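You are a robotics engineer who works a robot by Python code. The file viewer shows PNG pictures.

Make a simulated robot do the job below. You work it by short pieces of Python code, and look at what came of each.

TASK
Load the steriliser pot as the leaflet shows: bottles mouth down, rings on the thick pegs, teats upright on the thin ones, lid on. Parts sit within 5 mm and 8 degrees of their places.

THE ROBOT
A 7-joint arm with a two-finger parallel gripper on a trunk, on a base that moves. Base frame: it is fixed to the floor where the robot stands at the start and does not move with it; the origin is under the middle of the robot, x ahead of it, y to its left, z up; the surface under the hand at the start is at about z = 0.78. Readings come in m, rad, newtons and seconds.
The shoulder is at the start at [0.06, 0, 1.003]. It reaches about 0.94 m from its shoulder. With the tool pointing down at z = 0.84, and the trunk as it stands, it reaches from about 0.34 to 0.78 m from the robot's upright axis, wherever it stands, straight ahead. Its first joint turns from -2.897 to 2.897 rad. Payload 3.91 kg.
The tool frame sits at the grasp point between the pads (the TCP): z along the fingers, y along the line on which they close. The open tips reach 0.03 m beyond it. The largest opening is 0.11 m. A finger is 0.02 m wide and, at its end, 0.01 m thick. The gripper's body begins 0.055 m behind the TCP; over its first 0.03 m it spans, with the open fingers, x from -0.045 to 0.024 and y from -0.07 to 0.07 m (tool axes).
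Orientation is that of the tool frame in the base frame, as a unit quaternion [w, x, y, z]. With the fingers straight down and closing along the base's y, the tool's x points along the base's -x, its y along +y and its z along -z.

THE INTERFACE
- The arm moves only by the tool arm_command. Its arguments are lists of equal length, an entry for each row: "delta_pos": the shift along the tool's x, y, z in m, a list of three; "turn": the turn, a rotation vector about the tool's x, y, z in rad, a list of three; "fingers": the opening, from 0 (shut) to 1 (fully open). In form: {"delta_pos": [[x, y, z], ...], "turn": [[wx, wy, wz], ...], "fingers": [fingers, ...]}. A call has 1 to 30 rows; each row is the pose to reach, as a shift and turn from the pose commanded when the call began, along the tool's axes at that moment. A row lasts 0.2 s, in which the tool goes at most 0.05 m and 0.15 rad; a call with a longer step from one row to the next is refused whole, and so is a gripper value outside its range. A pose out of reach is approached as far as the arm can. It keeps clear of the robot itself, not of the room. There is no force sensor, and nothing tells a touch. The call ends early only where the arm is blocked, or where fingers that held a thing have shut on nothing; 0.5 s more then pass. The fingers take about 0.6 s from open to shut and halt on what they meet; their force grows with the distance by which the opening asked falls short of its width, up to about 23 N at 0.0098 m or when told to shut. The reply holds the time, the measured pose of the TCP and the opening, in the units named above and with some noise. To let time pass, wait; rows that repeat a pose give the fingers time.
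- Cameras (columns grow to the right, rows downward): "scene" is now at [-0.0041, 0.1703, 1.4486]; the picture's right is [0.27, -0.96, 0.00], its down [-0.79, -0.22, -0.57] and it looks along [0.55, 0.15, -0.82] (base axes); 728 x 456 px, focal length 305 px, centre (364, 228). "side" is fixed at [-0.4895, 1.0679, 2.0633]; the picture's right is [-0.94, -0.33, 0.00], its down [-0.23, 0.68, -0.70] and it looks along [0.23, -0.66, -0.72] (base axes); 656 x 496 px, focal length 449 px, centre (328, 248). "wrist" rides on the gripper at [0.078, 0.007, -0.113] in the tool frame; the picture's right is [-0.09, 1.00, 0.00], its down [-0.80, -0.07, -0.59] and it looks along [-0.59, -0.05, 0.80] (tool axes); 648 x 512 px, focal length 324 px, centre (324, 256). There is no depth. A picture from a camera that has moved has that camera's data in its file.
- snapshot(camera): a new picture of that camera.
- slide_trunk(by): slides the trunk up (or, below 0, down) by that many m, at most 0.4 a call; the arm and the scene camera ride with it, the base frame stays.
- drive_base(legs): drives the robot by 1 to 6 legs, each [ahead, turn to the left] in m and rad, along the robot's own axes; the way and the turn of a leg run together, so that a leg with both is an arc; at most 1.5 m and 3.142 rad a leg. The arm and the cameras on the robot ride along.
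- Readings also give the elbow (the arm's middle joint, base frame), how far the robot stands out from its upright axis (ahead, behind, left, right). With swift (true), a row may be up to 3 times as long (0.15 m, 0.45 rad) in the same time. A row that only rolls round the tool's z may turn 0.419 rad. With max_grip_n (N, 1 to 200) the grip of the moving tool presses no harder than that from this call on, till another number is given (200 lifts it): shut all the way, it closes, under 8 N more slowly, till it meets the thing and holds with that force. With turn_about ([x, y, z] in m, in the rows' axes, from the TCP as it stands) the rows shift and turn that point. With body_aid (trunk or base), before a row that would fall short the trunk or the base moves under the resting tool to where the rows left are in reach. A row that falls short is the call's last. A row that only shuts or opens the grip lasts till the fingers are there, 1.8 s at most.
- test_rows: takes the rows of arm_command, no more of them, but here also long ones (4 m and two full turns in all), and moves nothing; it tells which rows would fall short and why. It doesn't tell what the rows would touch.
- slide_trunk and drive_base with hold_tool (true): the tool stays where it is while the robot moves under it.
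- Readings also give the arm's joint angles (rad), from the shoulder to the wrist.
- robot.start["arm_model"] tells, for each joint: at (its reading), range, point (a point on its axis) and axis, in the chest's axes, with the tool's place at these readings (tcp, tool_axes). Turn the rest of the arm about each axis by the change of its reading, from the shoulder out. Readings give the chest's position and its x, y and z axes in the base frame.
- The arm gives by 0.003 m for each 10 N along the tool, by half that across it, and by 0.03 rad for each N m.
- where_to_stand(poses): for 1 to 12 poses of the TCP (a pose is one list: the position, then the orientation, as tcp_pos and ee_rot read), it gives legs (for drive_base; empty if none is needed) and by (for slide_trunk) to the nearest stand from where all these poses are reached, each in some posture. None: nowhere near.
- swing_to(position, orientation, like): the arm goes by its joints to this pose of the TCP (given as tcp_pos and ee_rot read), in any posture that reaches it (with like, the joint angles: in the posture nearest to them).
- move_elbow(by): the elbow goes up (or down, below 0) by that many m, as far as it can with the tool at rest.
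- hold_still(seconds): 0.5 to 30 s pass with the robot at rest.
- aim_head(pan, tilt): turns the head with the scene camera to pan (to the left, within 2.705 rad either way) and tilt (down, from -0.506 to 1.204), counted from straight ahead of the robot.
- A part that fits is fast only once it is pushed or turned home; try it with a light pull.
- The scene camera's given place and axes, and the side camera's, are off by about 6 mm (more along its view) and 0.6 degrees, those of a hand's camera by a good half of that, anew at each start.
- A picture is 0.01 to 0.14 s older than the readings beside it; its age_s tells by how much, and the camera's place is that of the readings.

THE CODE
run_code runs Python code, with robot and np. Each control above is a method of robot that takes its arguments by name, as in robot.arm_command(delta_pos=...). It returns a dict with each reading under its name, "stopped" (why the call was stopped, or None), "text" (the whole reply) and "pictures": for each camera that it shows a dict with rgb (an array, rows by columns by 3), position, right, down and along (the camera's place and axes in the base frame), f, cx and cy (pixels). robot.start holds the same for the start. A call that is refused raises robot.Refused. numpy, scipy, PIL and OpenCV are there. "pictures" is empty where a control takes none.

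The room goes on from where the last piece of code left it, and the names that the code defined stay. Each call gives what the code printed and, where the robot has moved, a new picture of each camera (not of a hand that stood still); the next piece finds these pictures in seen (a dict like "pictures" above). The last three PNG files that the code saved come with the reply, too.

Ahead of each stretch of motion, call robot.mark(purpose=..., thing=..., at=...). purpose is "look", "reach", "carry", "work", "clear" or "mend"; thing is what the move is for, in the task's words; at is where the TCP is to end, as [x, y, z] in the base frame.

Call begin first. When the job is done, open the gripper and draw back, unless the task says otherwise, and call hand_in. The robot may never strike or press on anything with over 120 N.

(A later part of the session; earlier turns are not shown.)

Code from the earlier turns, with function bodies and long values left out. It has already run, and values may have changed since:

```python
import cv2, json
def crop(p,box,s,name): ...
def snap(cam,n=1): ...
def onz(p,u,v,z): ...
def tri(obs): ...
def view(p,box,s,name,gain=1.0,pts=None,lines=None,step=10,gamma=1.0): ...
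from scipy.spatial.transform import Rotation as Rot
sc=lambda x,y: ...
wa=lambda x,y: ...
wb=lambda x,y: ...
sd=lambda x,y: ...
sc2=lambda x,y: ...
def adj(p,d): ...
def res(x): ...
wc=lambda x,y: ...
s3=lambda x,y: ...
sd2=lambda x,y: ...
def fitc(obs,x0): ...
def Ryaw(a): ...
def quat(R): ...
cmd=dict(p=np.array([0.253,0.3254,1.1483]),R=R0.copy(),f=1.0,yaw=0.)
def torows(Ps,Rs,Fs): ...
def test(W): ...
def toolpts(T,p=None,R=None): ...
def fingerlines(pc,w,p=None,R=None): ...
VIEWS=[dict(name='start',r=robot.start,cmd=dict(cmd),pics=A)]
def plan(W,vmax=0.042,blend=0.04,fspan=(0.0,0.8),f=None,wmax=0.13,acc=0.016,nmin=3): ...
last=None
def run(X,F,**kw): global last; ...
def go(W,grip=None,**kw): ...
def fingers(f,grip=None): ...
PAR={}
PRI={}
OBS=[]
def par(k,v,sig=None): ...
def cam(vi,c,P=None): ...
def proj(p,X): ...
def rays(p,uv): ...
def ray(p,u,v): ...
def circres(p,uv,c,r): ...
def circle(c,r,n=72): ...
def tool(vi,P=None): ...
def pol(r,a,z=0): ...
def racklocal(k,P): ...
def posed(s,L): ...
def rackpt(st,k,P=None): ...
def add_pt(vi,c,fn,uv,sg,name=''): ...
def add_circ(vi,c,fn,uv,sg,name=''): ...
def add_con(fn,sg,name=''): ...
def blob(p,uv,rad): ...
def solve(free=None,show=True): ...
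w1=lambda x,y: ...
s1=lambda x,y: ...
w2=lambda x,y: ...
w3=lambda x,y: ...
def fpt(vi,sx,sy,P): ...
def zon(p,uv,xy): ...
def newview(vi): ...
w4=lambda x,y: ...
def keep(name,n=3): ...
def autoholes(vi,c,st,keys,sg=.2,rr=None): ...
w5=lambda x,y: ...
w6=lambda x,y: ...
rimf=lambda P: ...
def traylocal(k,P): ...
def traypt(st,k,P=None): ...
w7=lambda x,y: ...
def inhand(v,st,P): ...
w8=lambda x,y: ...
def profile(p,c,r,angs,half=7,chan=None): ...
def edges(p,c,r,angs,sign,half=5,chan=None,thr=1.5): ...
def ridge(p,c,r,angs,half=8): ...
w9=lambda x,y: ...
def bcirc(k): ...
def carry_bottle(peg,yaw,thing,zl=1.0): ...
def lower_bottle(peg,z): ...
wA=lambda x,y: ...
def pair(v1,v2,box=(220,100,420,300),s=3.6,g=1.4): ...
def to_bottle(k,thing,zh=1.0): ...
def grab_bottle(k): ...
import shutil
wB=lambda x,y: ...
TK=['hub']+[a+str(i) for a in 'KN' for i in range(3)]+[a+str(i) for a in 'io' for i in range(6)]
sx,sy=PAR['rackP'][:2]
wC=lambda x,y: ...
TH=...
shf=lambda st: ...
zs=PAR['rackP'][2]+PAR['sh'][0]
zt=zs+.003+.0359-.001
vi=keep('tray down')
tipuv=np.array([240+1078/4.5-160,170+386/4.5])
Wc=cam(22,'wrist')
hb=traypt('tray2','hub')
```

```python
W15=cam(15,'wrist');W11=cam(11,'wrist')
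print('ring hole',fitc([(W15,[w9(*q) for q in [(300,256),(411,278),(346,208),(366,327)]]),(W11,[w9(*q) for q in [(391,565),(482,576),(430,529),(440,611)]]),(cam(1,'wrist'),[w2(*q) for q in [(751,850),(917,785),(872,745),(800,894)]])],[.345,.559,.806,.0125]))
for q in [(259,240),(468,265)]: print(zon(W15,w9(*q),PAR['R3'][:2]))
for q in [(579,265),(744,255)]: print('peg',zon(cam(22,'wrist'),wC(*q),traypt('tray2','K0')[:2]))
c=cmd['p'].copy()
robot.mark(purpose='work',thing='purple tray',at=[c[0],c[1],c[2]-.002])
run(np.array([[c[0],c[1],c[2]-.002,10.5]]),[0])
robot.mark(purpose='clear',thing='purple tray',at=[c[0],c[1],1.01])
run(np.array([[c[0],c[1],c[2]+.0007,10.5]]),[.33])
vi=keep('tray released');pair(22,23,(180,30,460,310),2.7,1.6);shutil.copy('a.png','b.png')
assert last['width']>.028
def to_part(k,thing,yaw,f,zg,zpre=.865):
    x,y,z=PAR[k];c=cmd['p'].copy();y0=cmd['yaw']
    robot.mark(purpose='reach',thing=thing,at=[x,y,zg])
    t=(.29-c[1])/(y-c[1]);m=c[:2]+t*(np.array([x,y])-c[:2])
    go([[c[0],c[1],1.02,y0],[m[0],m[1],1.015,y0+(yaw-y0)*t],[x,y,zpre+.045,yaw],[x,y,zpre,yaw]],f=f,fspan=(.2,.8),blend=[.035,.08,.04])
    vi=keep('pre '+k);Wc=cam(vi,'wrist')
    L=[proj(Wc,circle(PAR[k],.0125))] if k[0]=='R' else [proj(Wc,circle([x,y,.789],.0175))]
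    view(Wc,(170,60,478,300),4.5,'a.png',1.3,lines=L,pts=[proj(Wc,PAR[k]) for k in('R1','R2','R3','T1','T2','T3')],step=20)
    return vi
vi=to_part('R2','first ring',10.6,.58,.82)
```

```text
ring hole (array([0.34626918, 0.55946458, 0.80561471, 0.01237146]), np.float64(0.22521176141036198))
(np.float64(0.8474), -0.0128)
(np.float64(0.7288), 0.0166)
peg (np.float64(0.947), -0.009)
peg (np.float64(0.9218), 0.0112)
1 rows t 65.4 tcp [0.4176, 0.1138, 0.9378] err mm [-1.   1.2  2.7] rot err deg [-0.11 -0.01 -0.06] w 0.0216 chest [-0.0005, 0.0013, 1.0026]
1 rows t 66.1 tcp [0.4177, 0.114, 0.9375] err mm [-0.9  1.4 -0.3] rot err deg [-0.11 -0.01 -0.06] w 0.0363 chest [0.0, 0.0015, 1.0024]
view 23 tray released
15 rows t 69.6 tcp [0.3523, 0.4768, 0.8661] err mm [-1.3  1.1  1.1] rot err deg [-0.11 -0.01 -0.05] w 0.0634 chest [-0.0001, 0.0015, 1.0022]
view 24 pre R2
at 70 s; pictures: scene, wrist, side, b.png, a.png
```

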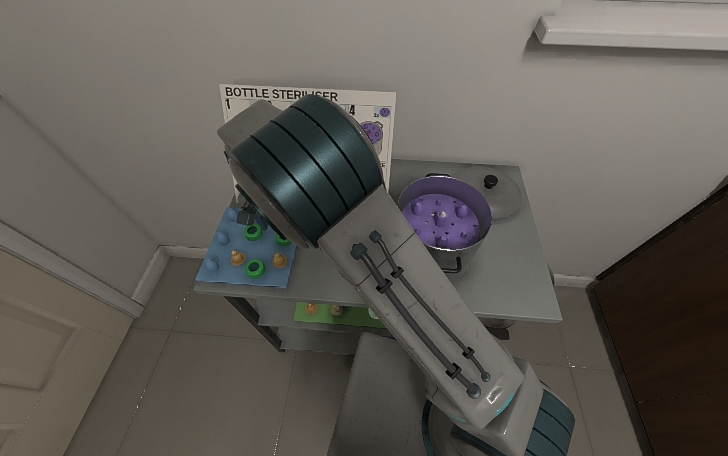

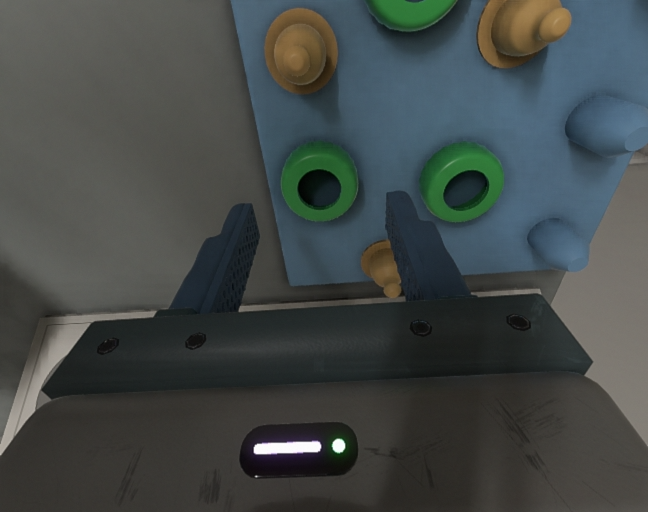

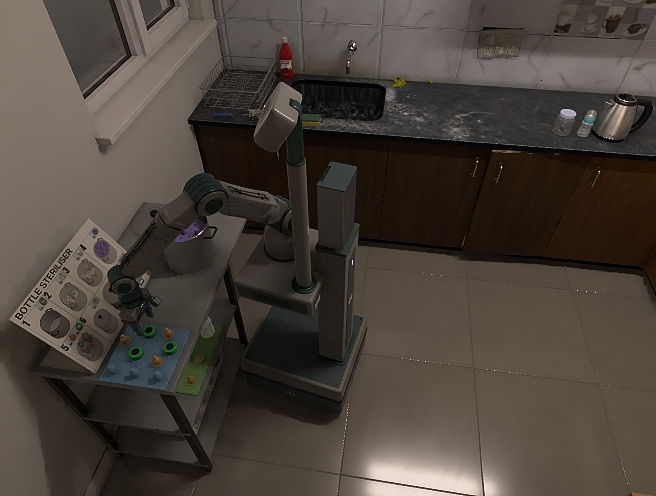

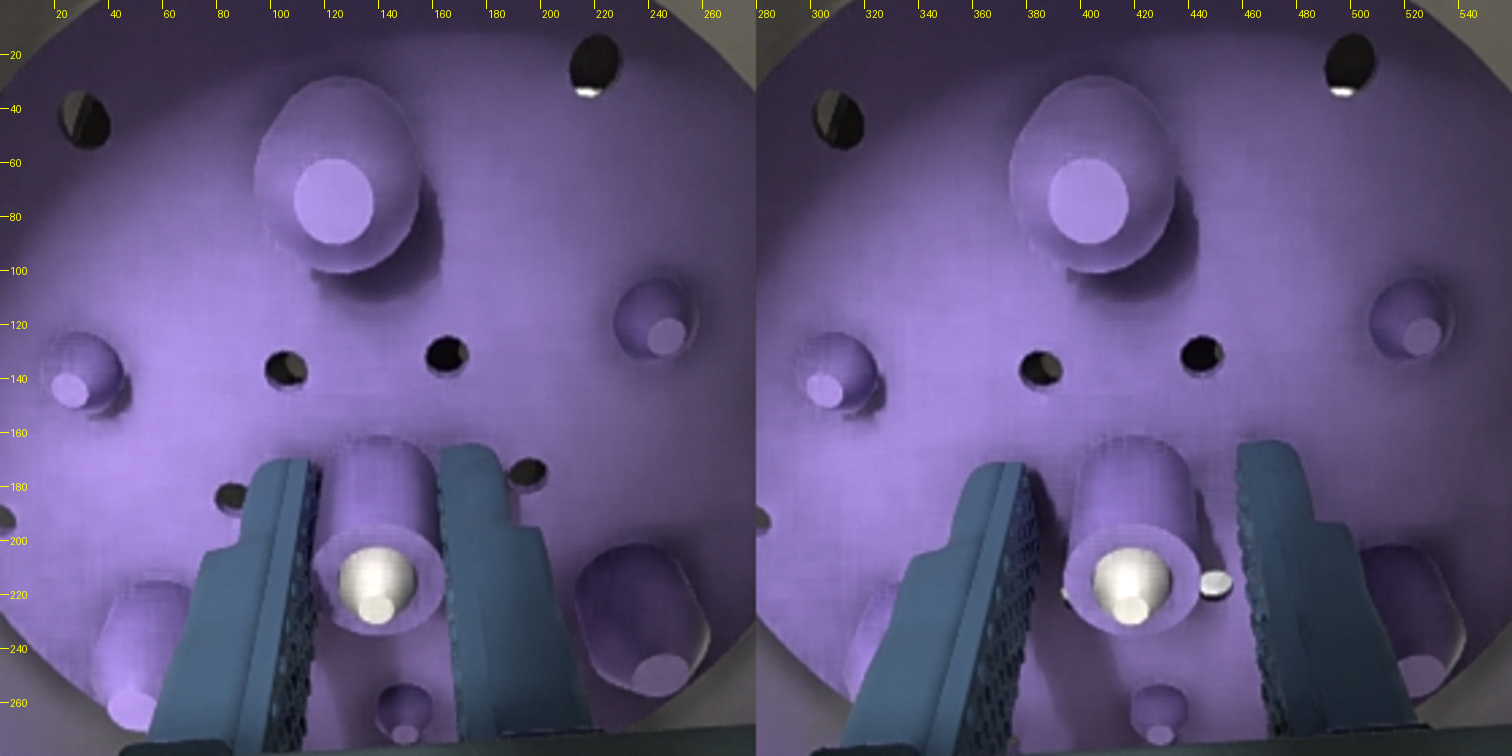

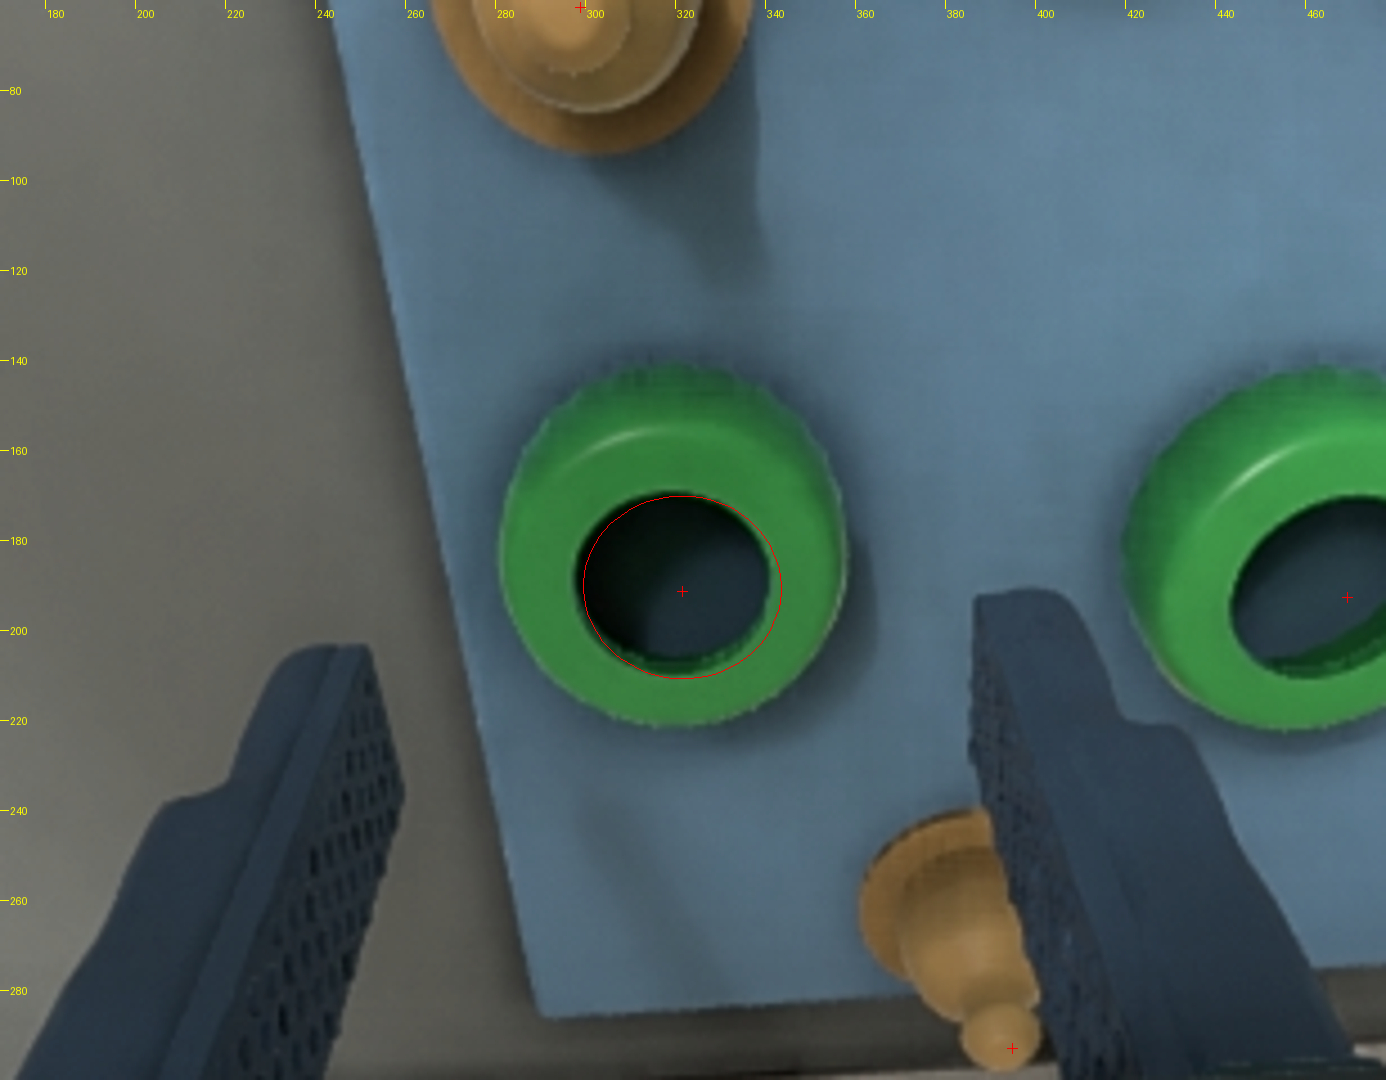

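```python
wD=lambda x,y:np.array((170+x/4.5,60+y/4.5))
par('rh',[.0124],.001)
GREEN=(-.5,1,-.5)
def ringedge(Wc,c):
    # edge of the ring's hole: dark inside, bright green outside
    return edges(Wc,c,.0124,range(0,360,20),+1,half=6,chan=(0,1,0),thr=6)
def add_rings(vi,ks):
    for k in ks:
        e=ringedge(cam(vi,'wrist'),PAR[k]);add_circ(vi,'wrist',lambda P,k=k:(P[k],P['rh'][0]),e,.6,k+'e')
add_rings(24,['R2','R3']);add_rings(15,['R2','R3']);add_rings(11,['R1','R2']);add_rings(6,['R1','R3']);add_rings(1,['R2','R3']);add_rings(7,['R1','R2'])
OBS[:]=[o for o in OBS if not(o[0] in('R1','R2','R3') and o[2]=='wrist' and o[1]>0)]
add_pt(24,'wrist',lambda P:P['m1'],wD(541,1019),.7,'m1');add_pt(24,'wrist',lambda P:P['T3'],wD(1001,1038),.7,'T3')
solve(show=['n24','R1','R2','R3','rh','T1','T2','T3','m1','tray2'])
print('tool-cmd',(tool(24)[0]-cmd['p'])*1e3)
def grab(k,zg,f,lo,hi,grip):
    x,y,z=PAR[k];go([[x,y,zg,cmd['yaw']]],f=f,acc=.012);fingers(0,grip=grip);assert lo<last['width']<hi
def carry_part(st,peg,yaw,thing,zstop,zend):
    g=traypt(st,peg);b=cmd['p'].copy();y0=cmd['yaw']
    robot.mark(purpose='carry',thing=thing,at=[g[0],g[1],zend])
    t=(.29-b[1])/(g[1]-b[1]);m=b[:2]+(g[:2]-b[:2])*t
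    go([[b[0],b[1],.915,y0],[m[0],m[1],1.025,y0+(yaw-y0)*t],[g[0],g[1],1.025,yaw],[g[0],g[1],zstop,yaw]],blend=[.04,.07,.03])
    return look_tray(st,'over '+peg)
def look_tray(st,name):
    vi=keep(name);Wc=cam(vi,'wrist');p,R=tool(vi)
    view(Wc,(130,0,518,300),3.6,'a.png',1.6,pts=[proj(Wc,traypt(st,k)) for k in TK],lines=[proj(Wc,circle(PAR['rim'][:3],PAR['rim'][3]))]+[proj(Wc,toolpts(circle([0,0,z],r),p,R)) for z,r in HELD],step=20)
    return vi
HELD=[(.0145,.0124)]
grab('R2',.820,.55,.04,.047,10)
vi=carry_part('tray2','K0',10.6,'first ring',.975,.936)
```

```text
cost 194.7 1450
m1 [0.4467 0.4597 0.7862] +- [0.6 0.4 1.2]
R1 [0.2531 0.5066 0.8053] +- [0.4 0.4 1.1]
R2 [0.3542 0.4755 0.8052] +- [0.5 0.3 1. ]
R3 [0.3465 0.5591 0.8052] +- [0.5 0.4 1. ]
T1 [0.2898 0.4605 0.8209] +- [0.5 0.4 1.1]
T2 [0.2681 0.5608 0.8209] +- [0.5 0.4 1.1]
T3 [0.4126 0.5287 0.8208] +- [0.6 0.4 1.1]
tray2 [ 0.4186  0.1128  0.902   3.3262 -0.001  -0.0002] +- [0.4 0.3 1.  2.8 3.1 4.3]
n24 [ 0.0002  0.0003  0.0008  0.0051 -0.0008 -0.0009] +- [0.4 0.5 0.5 2.5 2.  1.8]
rh [0.0125] +- [0.]
bad: [(('h8', 4, 'wrist'), 2.2)]
tool-cmd [-0.66783882  0.64435916  0.33837118]
4 rows t 70.7 tcp [0.3531, 0.478, 0.8201] err mm [-1.1  2.5  0.1] rot err deg [-0.24  0.09 -0.05] w 0.0605 chest [0.0, 0.0017, 1.0022]
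1 rows t 71.9 tcp [0.3541, 0.4768, 0.821] err mm [-0.1  1.3  1. ] rot err deg [-0.15  0.33 -0.05] w 0.0434 chest [-0.0001, 0.0015, 1.0023]
16 rows t 75.4 tcp [0.3632, 0.1015, 0.975] err mm [-0.5 -1.1 -0. ] rot err deg [-0.15  0.33 -0.05] w 0.0433 chest [-0.0001, 0.0013, 1.0028]
view 25 over K0
at 75 s; pictures: scene, wrist, side, a.png
```

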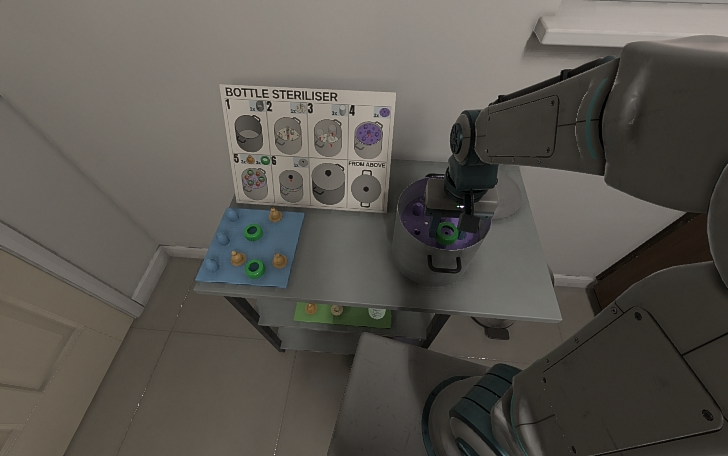

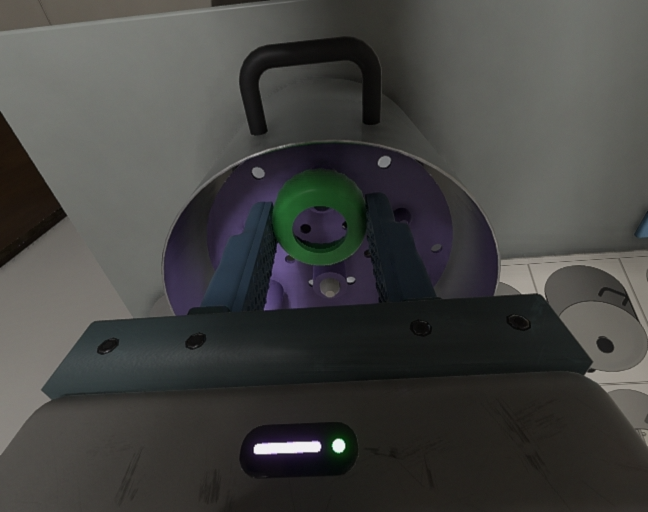

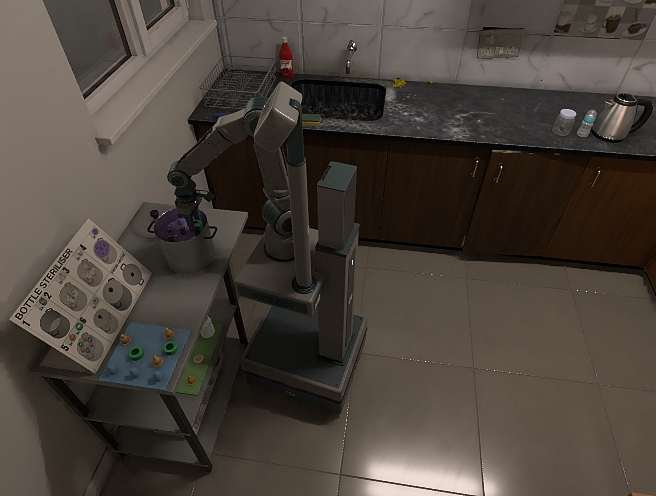

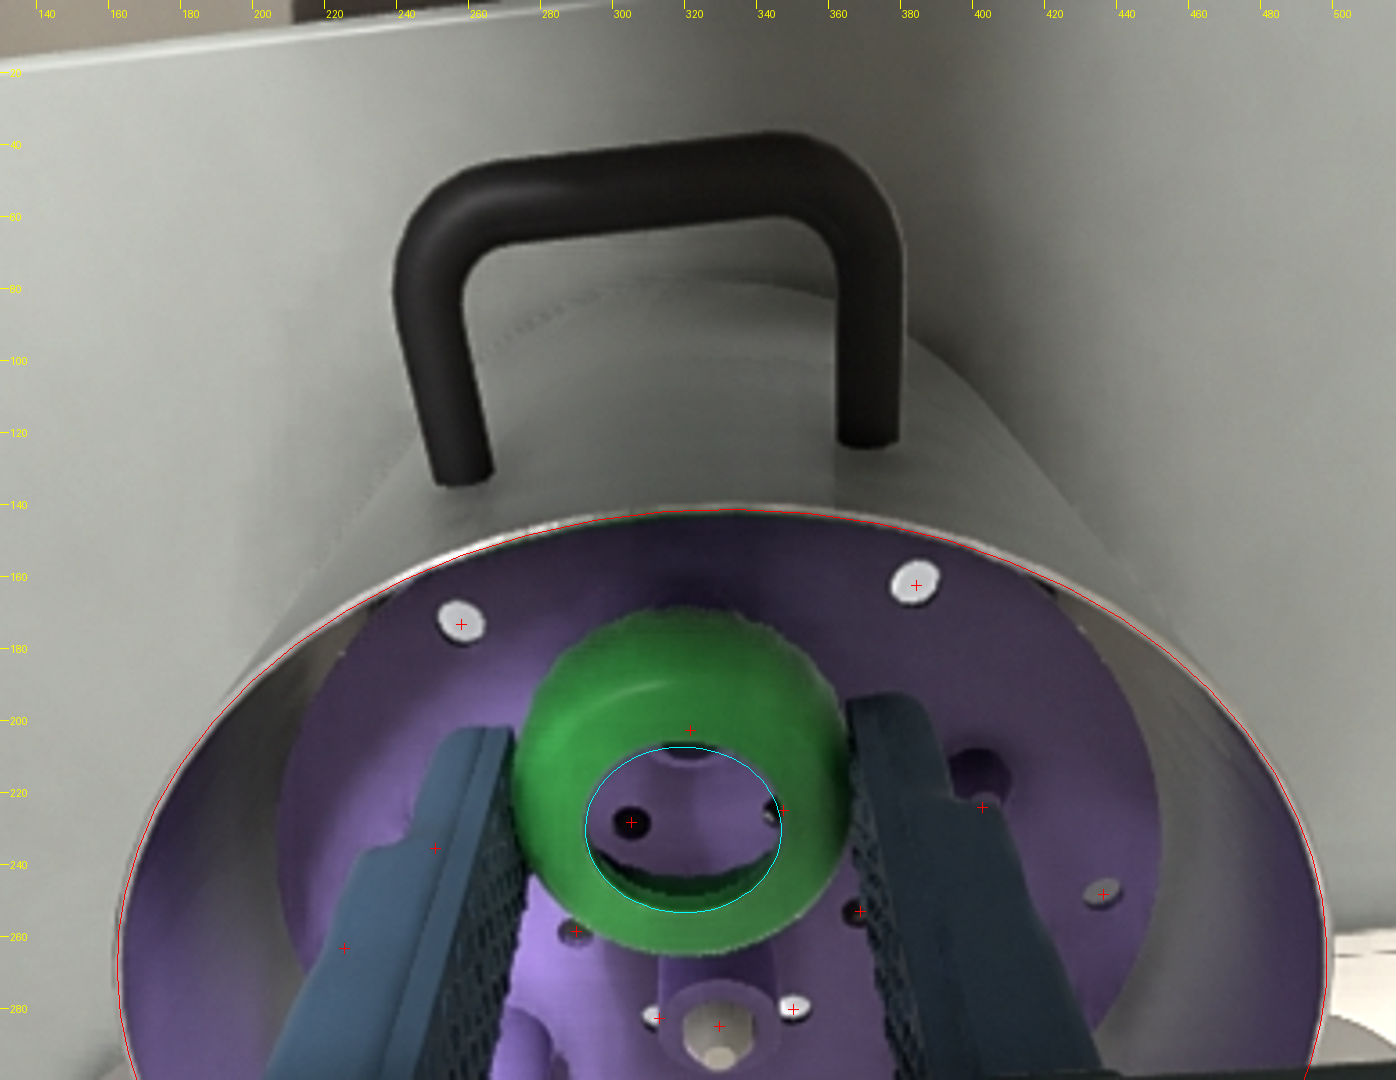

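```python
def lower(z,dxy=(0,0)):
    c=cmd['p'];go([[c[0]+dxy[0],c[1]+dxy[1],z,cmd['yaw']]],vmax=.014,acc=.006)
lower(.936)
vi=look_tray('tray2','ring1 down')
```

```text
6 rows t 77.0 tcp [0.3635, 0.1029, 0.9359] err mm [-0.2  0.3 -0.1] rot err deg [-0.03  0.34 -0.05] w 0.0433 chest [-0.0001, 0.0015, 1.0028]
view 26 ring1 down
at 77 s; pictures: scene, wrist, side, a.png
```

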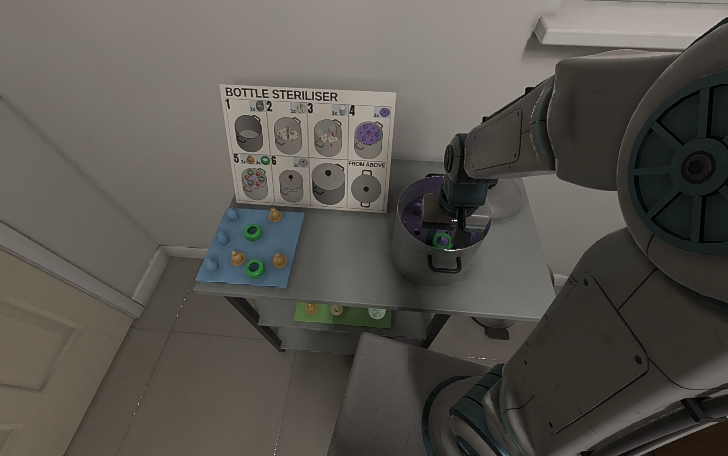

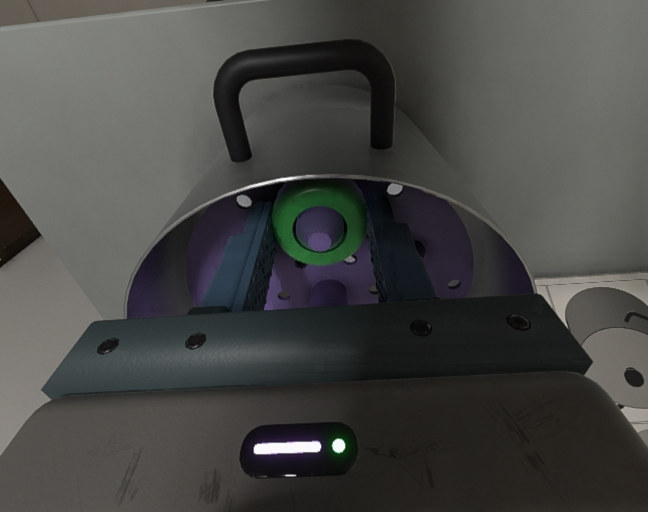

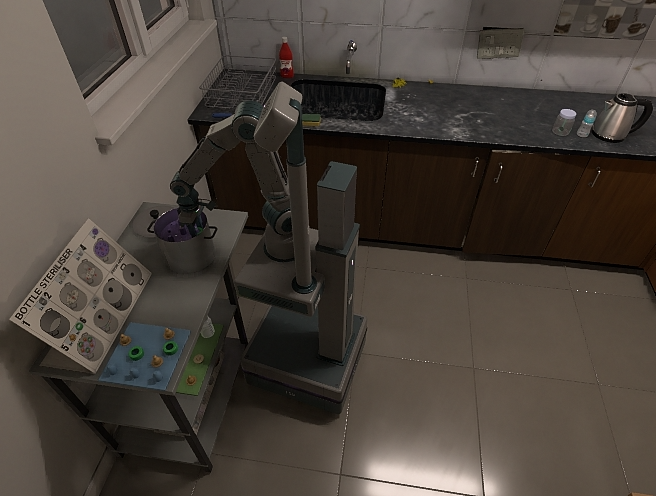

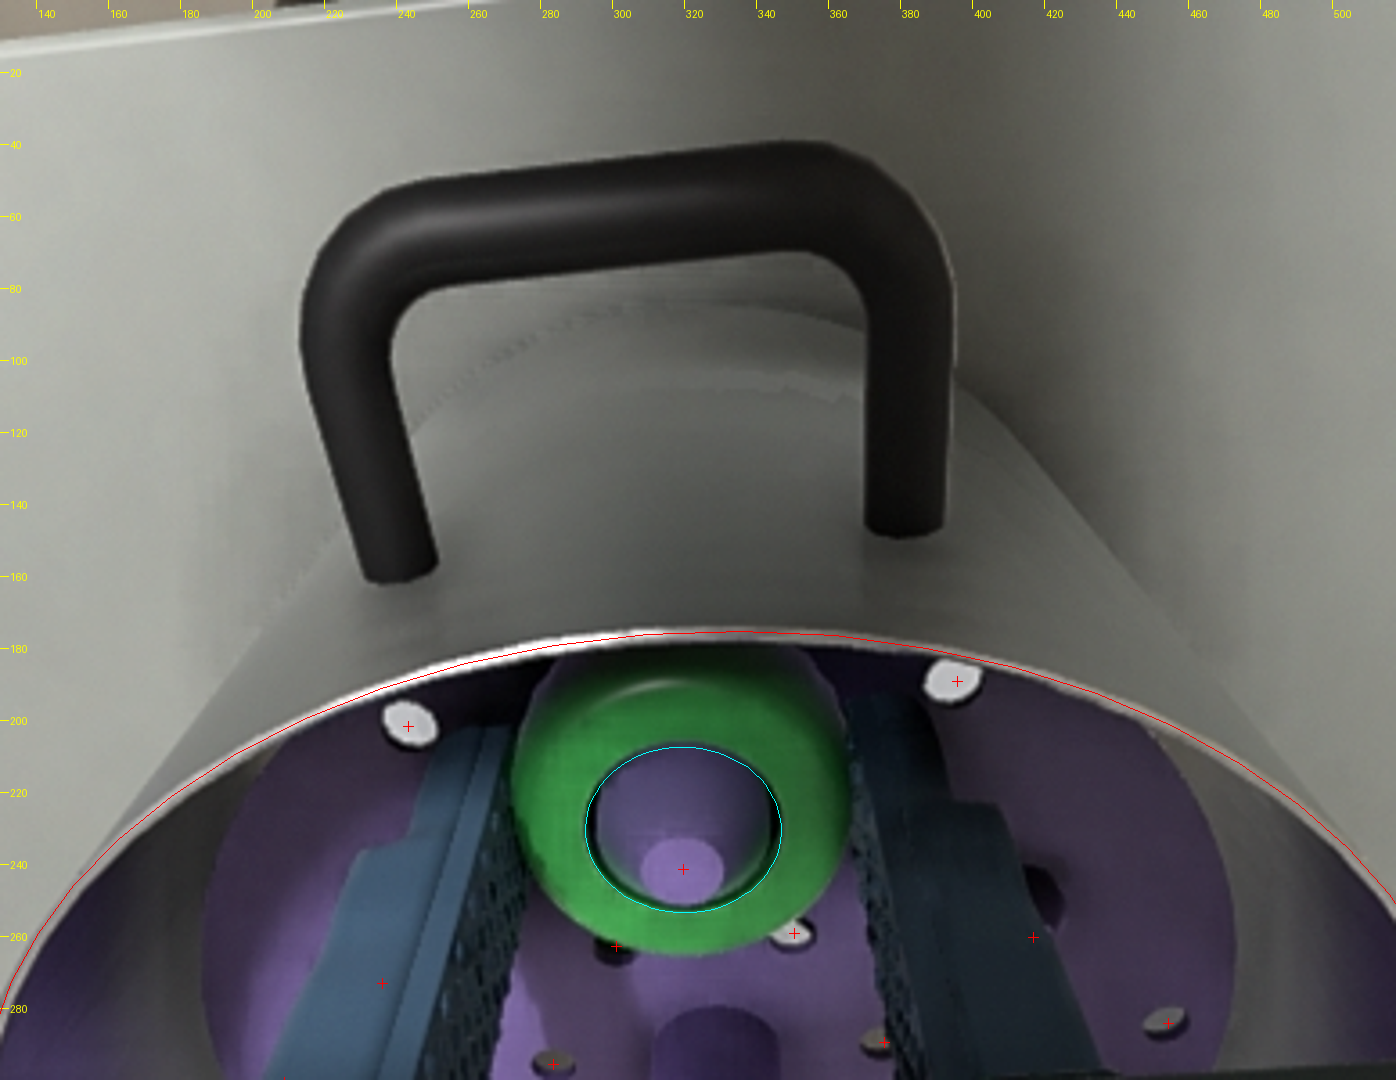

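```python
def release(thing,f):
    c=cmd['p'];robot.mark(purpose='clear',thing=thing,at=[c[0],c[1],1.0]);fingers(f)
    vi=keep(thing+' released');pair(vi-1,vi,(240,150,400,310),4.5,1.6);shutil.copy('a.png','b.png')
    assert last['width']>f*.11-.004
release('first ring',.5)
vi=to_part('R1','second ring',-60,.56,.82)
```

```text
1 rows t 77.6 tcp [0.3634, 0.103, 0.9358] err mm [-0.3  0.4 -0.2] rot err deg [-0.03  0.34 -0.05] w 0.0551 chest [-0.0001, 0.0014, 1.0028]
view 27 first ring released
16 rows t 81.4 tcp [0.2525, 0.5063, 0.8645] err mm [-0.6 -0.3 -0.5] rot err deg [ 0.1  -0.06 -0.  ] w 0.061 chest [0.0006, 0.0003, 1.0036]
view 28 pre R1
at 81 s; pictures: scene, wrist, side, b.png, a.png
```

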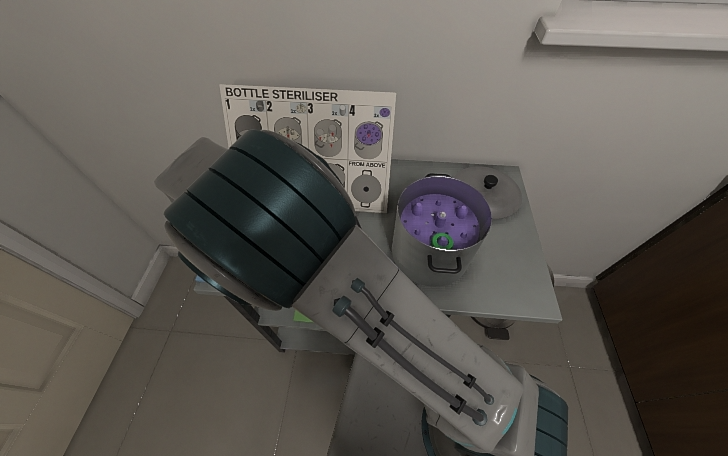

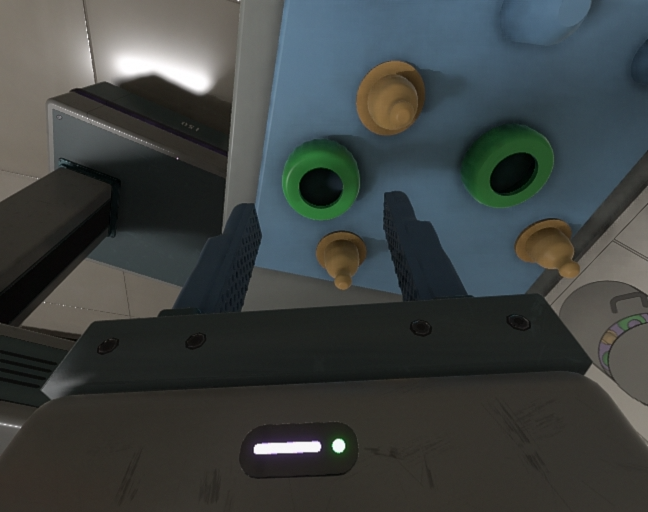

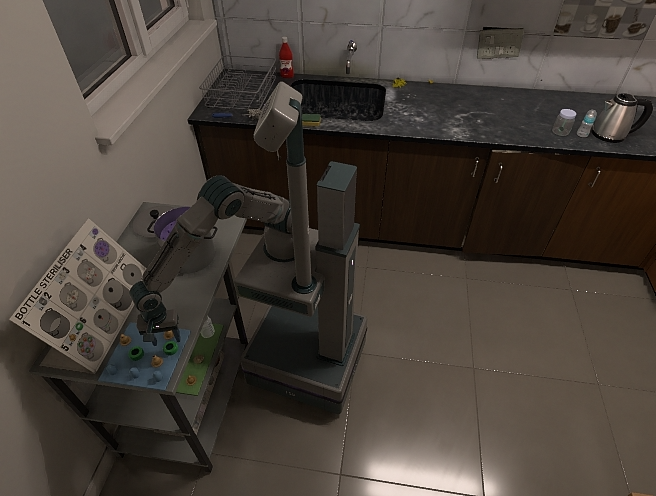

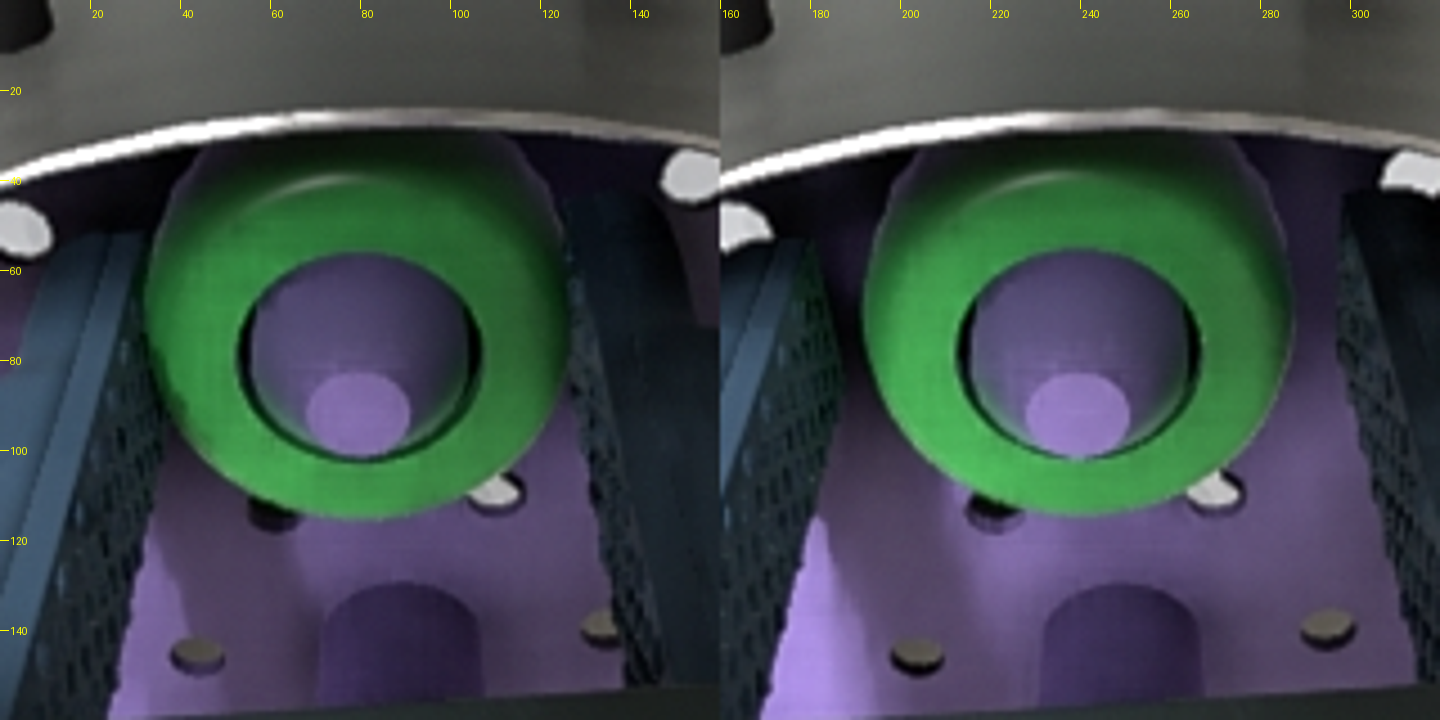

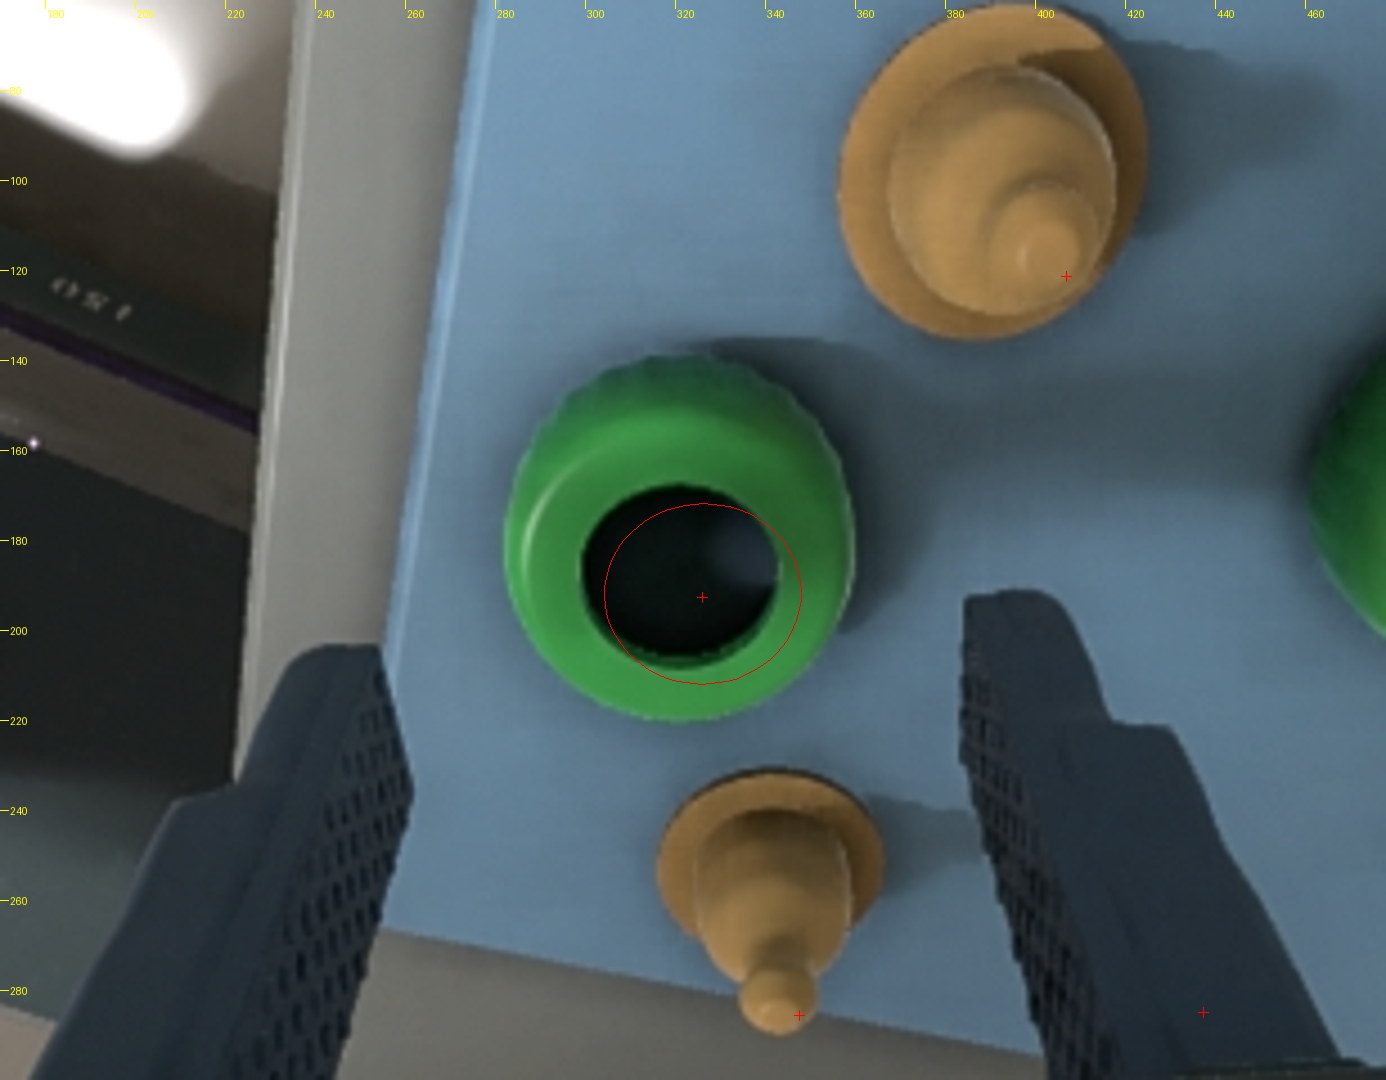

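```python
print(last['text'])
for v in (19,24,25,26,27,28):
    r=VIEWS[v]['r'];p=VIEWS[v]['pics'];print(v,r['robot x, y, heading'],r['chest position'],p['scene']['position'],p['scene']['along'],'tool from cam - tcp',((tool(v,{})[0]-r['tcp_pos'])*1e3).round(1),'rot',(Rot.from_matrix(tool(v,{})[1]@VIEWS[v]['cmd']['R'].T).as_rotvec()*1e3).round(1))
print(seen['wrist']['position'],VIEWS[28]['pics']['wrist']['position'],last['pictures'].keys())
def shift(a,b,box):
    f=lambda p:p['rgb'][box[1]:box[3],box[0]:box[2]].astype(np.float32).mean(2)
    return cv2.phaseCorrelate(f(a),f(b),cv2.createHanningWindow((box[2]-box[0],box[3]-box[1]),cv2.CV_32F))
for v in (24,28):
    print(shift(VIEWS[15]['pics']['scene'],VIEWS[v]['pics']['scene'],(500,200,700,350)),shift(VIEWS[15]['pics']['scene'],VIEWS[v]['pics']['scene'],(20,230,160,400)),shift(VIEWS[15]['pics']['side'],VIEWS[v]['pics']['side'],(230,300,380,430)))
print(shift(seen['wrist'],VIEWS[28]['pics']['wrist'],(280,50,560,190)))
Wc=cam(28,'wrist')
view(Wc,(240,0,648,310),3.5,'a.png',1.4,pts=[proj(Wc,PAR[k]) for k in('R1','R3','T1','T2','T3','m2')],step=20)
```

```text
time: 81.4
tcp_pos: [0.2525, 0.5063, 0.8645]
ee_rot: [0.0, 0.5, 0.866, 0.001]
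width: 0.061
joint angles: [-1.456, 0.681, -0.347, 1.674, 0.293, 0.838, 2.026]
elbow: [0.1029, 0.2604, 1.2764]
joints allow a turn about the tool's z of: [1.396, -5.934]
trunk travel left (down, up): [-0.448, 0.162]
robot x, y, heading: [-0.0017, 0.0032, 0.005]
stands out: [0.313, 0.25, 0.603, 0.258]
chest position: [0.0006, 0.0003, 1.0036]
chest axes: [[1.0, 0.0, 0.0], [0.0, 1.0, -0.0002], [0.0, 0.0002, 1.0]]
head pan, tilt: [0.271, 0.965]
19 [-0.0017, 0.0032, 0.005] [-0.0002, 0.0014, 1.0029] [-0.0042  0.1701  1.4491] [ 0.5491  0.152  -0.8218] tool from cam - tcp [-0.   0.2  1.2] rot [-4.7 -0.7  1.3]
24 [-0.0017, 0.0032, 0.005] [-0.0001, 0.0015, 1.0022] [-0.0041  0.1703  1.4485] [ 0.5491  0.1519 -0.8218] tool from cam - tcp [ 0.3 -1.2 -1.6] rot [-8.6  0.9  2.6]
25 [-0.0017, 0.0032, 0.005] [-0.0001, 0.0013, 1.0028] [-0.0041  0.1701  1.449 ] [ 0.549   0.152  -0.8219] tool from cam - tcp [-1.2  0.2  0.2] rot [-1.2  2.8  3.4]
26 [-0.0017, 0.0032, 0.005] [-0.0001, 0.0015, 1.0028] [-0.004   0.1703  1.449 ] [ 0.549   0.1519 -0.8219] tool from cam - tcp [ 0.1 -0.4 -0.2] rot [-1.2  2.6  1.8]
27 [-0.0017, 0.0032, 0.005] [-0.0001, 0.0014, 1.0028] [-0.0041  0.1702  1.449 ] [ 0.549   0.1519 -0.8219] tool from cam - tcp [ 0.1 -0.6 -0.2] rot [-1.4  2.6  1.9]
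28 [-0.0017, 0.0032, 0.005] [0.0006, 0.0003, 1.0036] [-0.0041  0.1704  1.4492] [ 0.5491  0.1518 -0.8219] tool from cam - tcp [-3.3  1.1  0.5] rot [0.  0.5 3.2]
[0.2178 0.5791 0.9783] [0.2178 0.5791 0.9783] dict_keys([])
((0.050716036010740595, 0.08981563638771206), 0.7229991636912028) ((-0.08702997677497137, -0.031243088707029187), 0.9697970463905805) ((0.010980004126324161, 0.48364054152798985), 0.9797740298612618)
((-0.05499093240771913, 0.14937418166793748), 0.7020089179992676) ((0.0015676365660652891, 0.15512008533144694), 0.9842389228903217) ((0.010775351377461106, 0.48600189151629536), 0.9768681021796333)
((0.020060780301378145, -0.013379801279597814), 0.9781263327157056)
at 81 s; pictures: a.png
```

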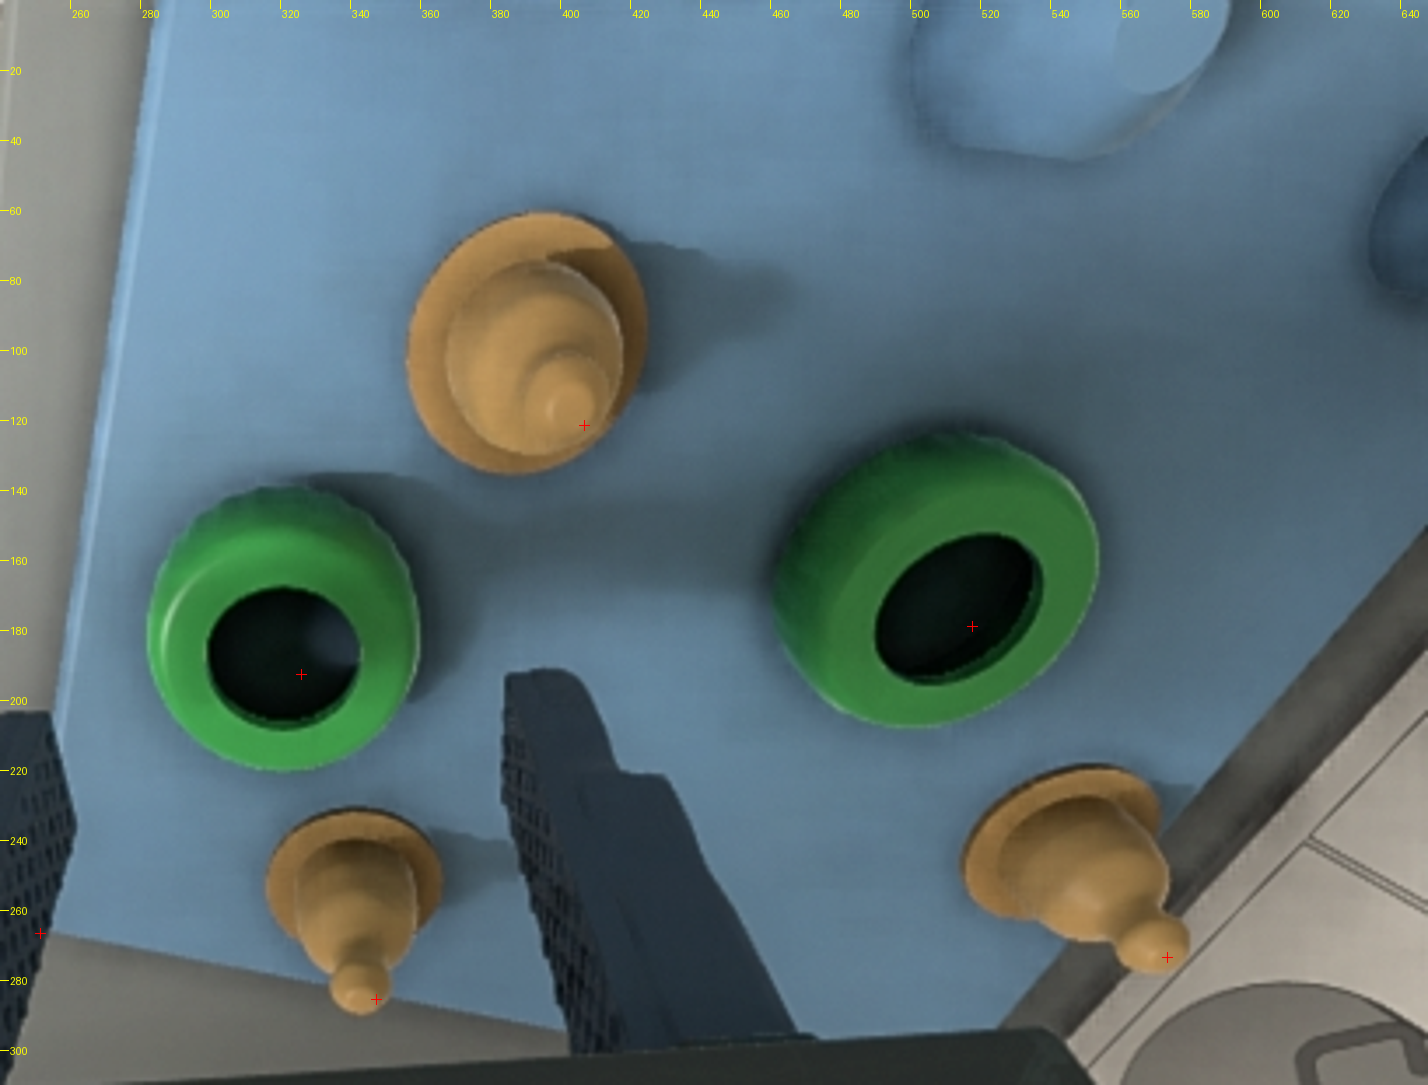

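```python
wE=lambda x,y:np.array((240+x/3.5,y/3.5))
PRI['n28']=(np.zeros(6),np.array([.002]*3+[.004]*3))
add_circ(28,'wrist',lambda P:(P['R1'],P['rh'][0]),[wD(*q) for q in [(580,572),(780,575),(680,484),(680,668)]],.5,'R1e')
add_circ(28,'wrist',lambda P:(P['R3'],P['rh'][0]),[wE(*q) for q in [(874,635),(1043,585),(990,533),(925,686)]],.5,'R3e')
solve(free=['n28'],show=False);add_rings(28,['R1','R3'])
for k,q in dict(T1=(361,987),T2=(567,408),T3=(1153,942)).items(): add_pt(28,'wrist',lambda P,k=k:P[k],wE(*q),.7,k)
solve(show=['wrist','n28','R1','R3','T1','T2','T3','tray2'])
p,R=tool(28);print('tool-cmd',(p-cmd['p'])*1e3,'ring in tool',R.T@(PAR['R1']-p))
assert np.linalg.norm(p-cmd['p'])<.003
grab('R1',.820,.53,.04,.047,10)
vi=carry_part('tray2','K1',-49.4,'second ring',.975,.936)
```

```text
cost 205.6 1548
wrist [ 0.0002 -0.0027  0.0013 -0.0059 -0.002  -0.0001] +- [0.2 0.5 0.9 1.1 0.9 0.9]
R1 [0.2531 0.5066 0.8052] +- [0.4 0.3 1. ]
R3 [0.3465 0.5591 0.8053] +- [0.4 0.3 1. ]
T1 [0.2898 0.4606 0.8206] +- [0.5 0.4 1. ]
T2 [0.2683 0.5608 0.8206] +- [0.5 0.4 1. ]
T3 [0.4126 0.5288 0.8205] +- [0.6 0.4 1. ]
tray2 [ 0.4186  0.1128  0.902   3.3263 -0.001  -0.0002] +- [0.4 0.3 1.  2.8 3.1 4.3]
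n28 [ 0.0033 -0.0007  0.0001 -0.0007 -0.0018  0.    ] +- [0.5 0.6 0.5 2.5 2.5 1.9]
bad: [(('h8', 4, 'wrist'), 2.2)]
tool-cmd [-0.33456635  0.08894651  0.1589766 ] ring in tool [-0.00015009  0.00020165  0.05990869]
4 rows t 82.6 tcp [0.2515, 0.5062, 0.82] err mm [-1.6 -0.4  0. ] rot err deg [ 0.04 -0.16 -0.  ] w 0.0581 chest [0.0006, 0.0004, 1.0036]
1 rows t 83.9 tcp [0.2519, 0.5061, 0.8201] err mm [-1.2 -0.5  0.1] rot err deg [ 0.  0. -0.] w 0.0442 chest [0.0006, 0.0004, 1.0036]
18 rows t 87.9 tcp [0.4534, 0.0694, 0.975] err mm [-1.5 -1.  -0. ] rot err deg [ 0.01 -0.26 -0.25] w 0.0438 chest [0.0005, -0.0001, 1.0027]
view 29 over K1
at 88 s; pictures: scene, wrist, side, a.png
```

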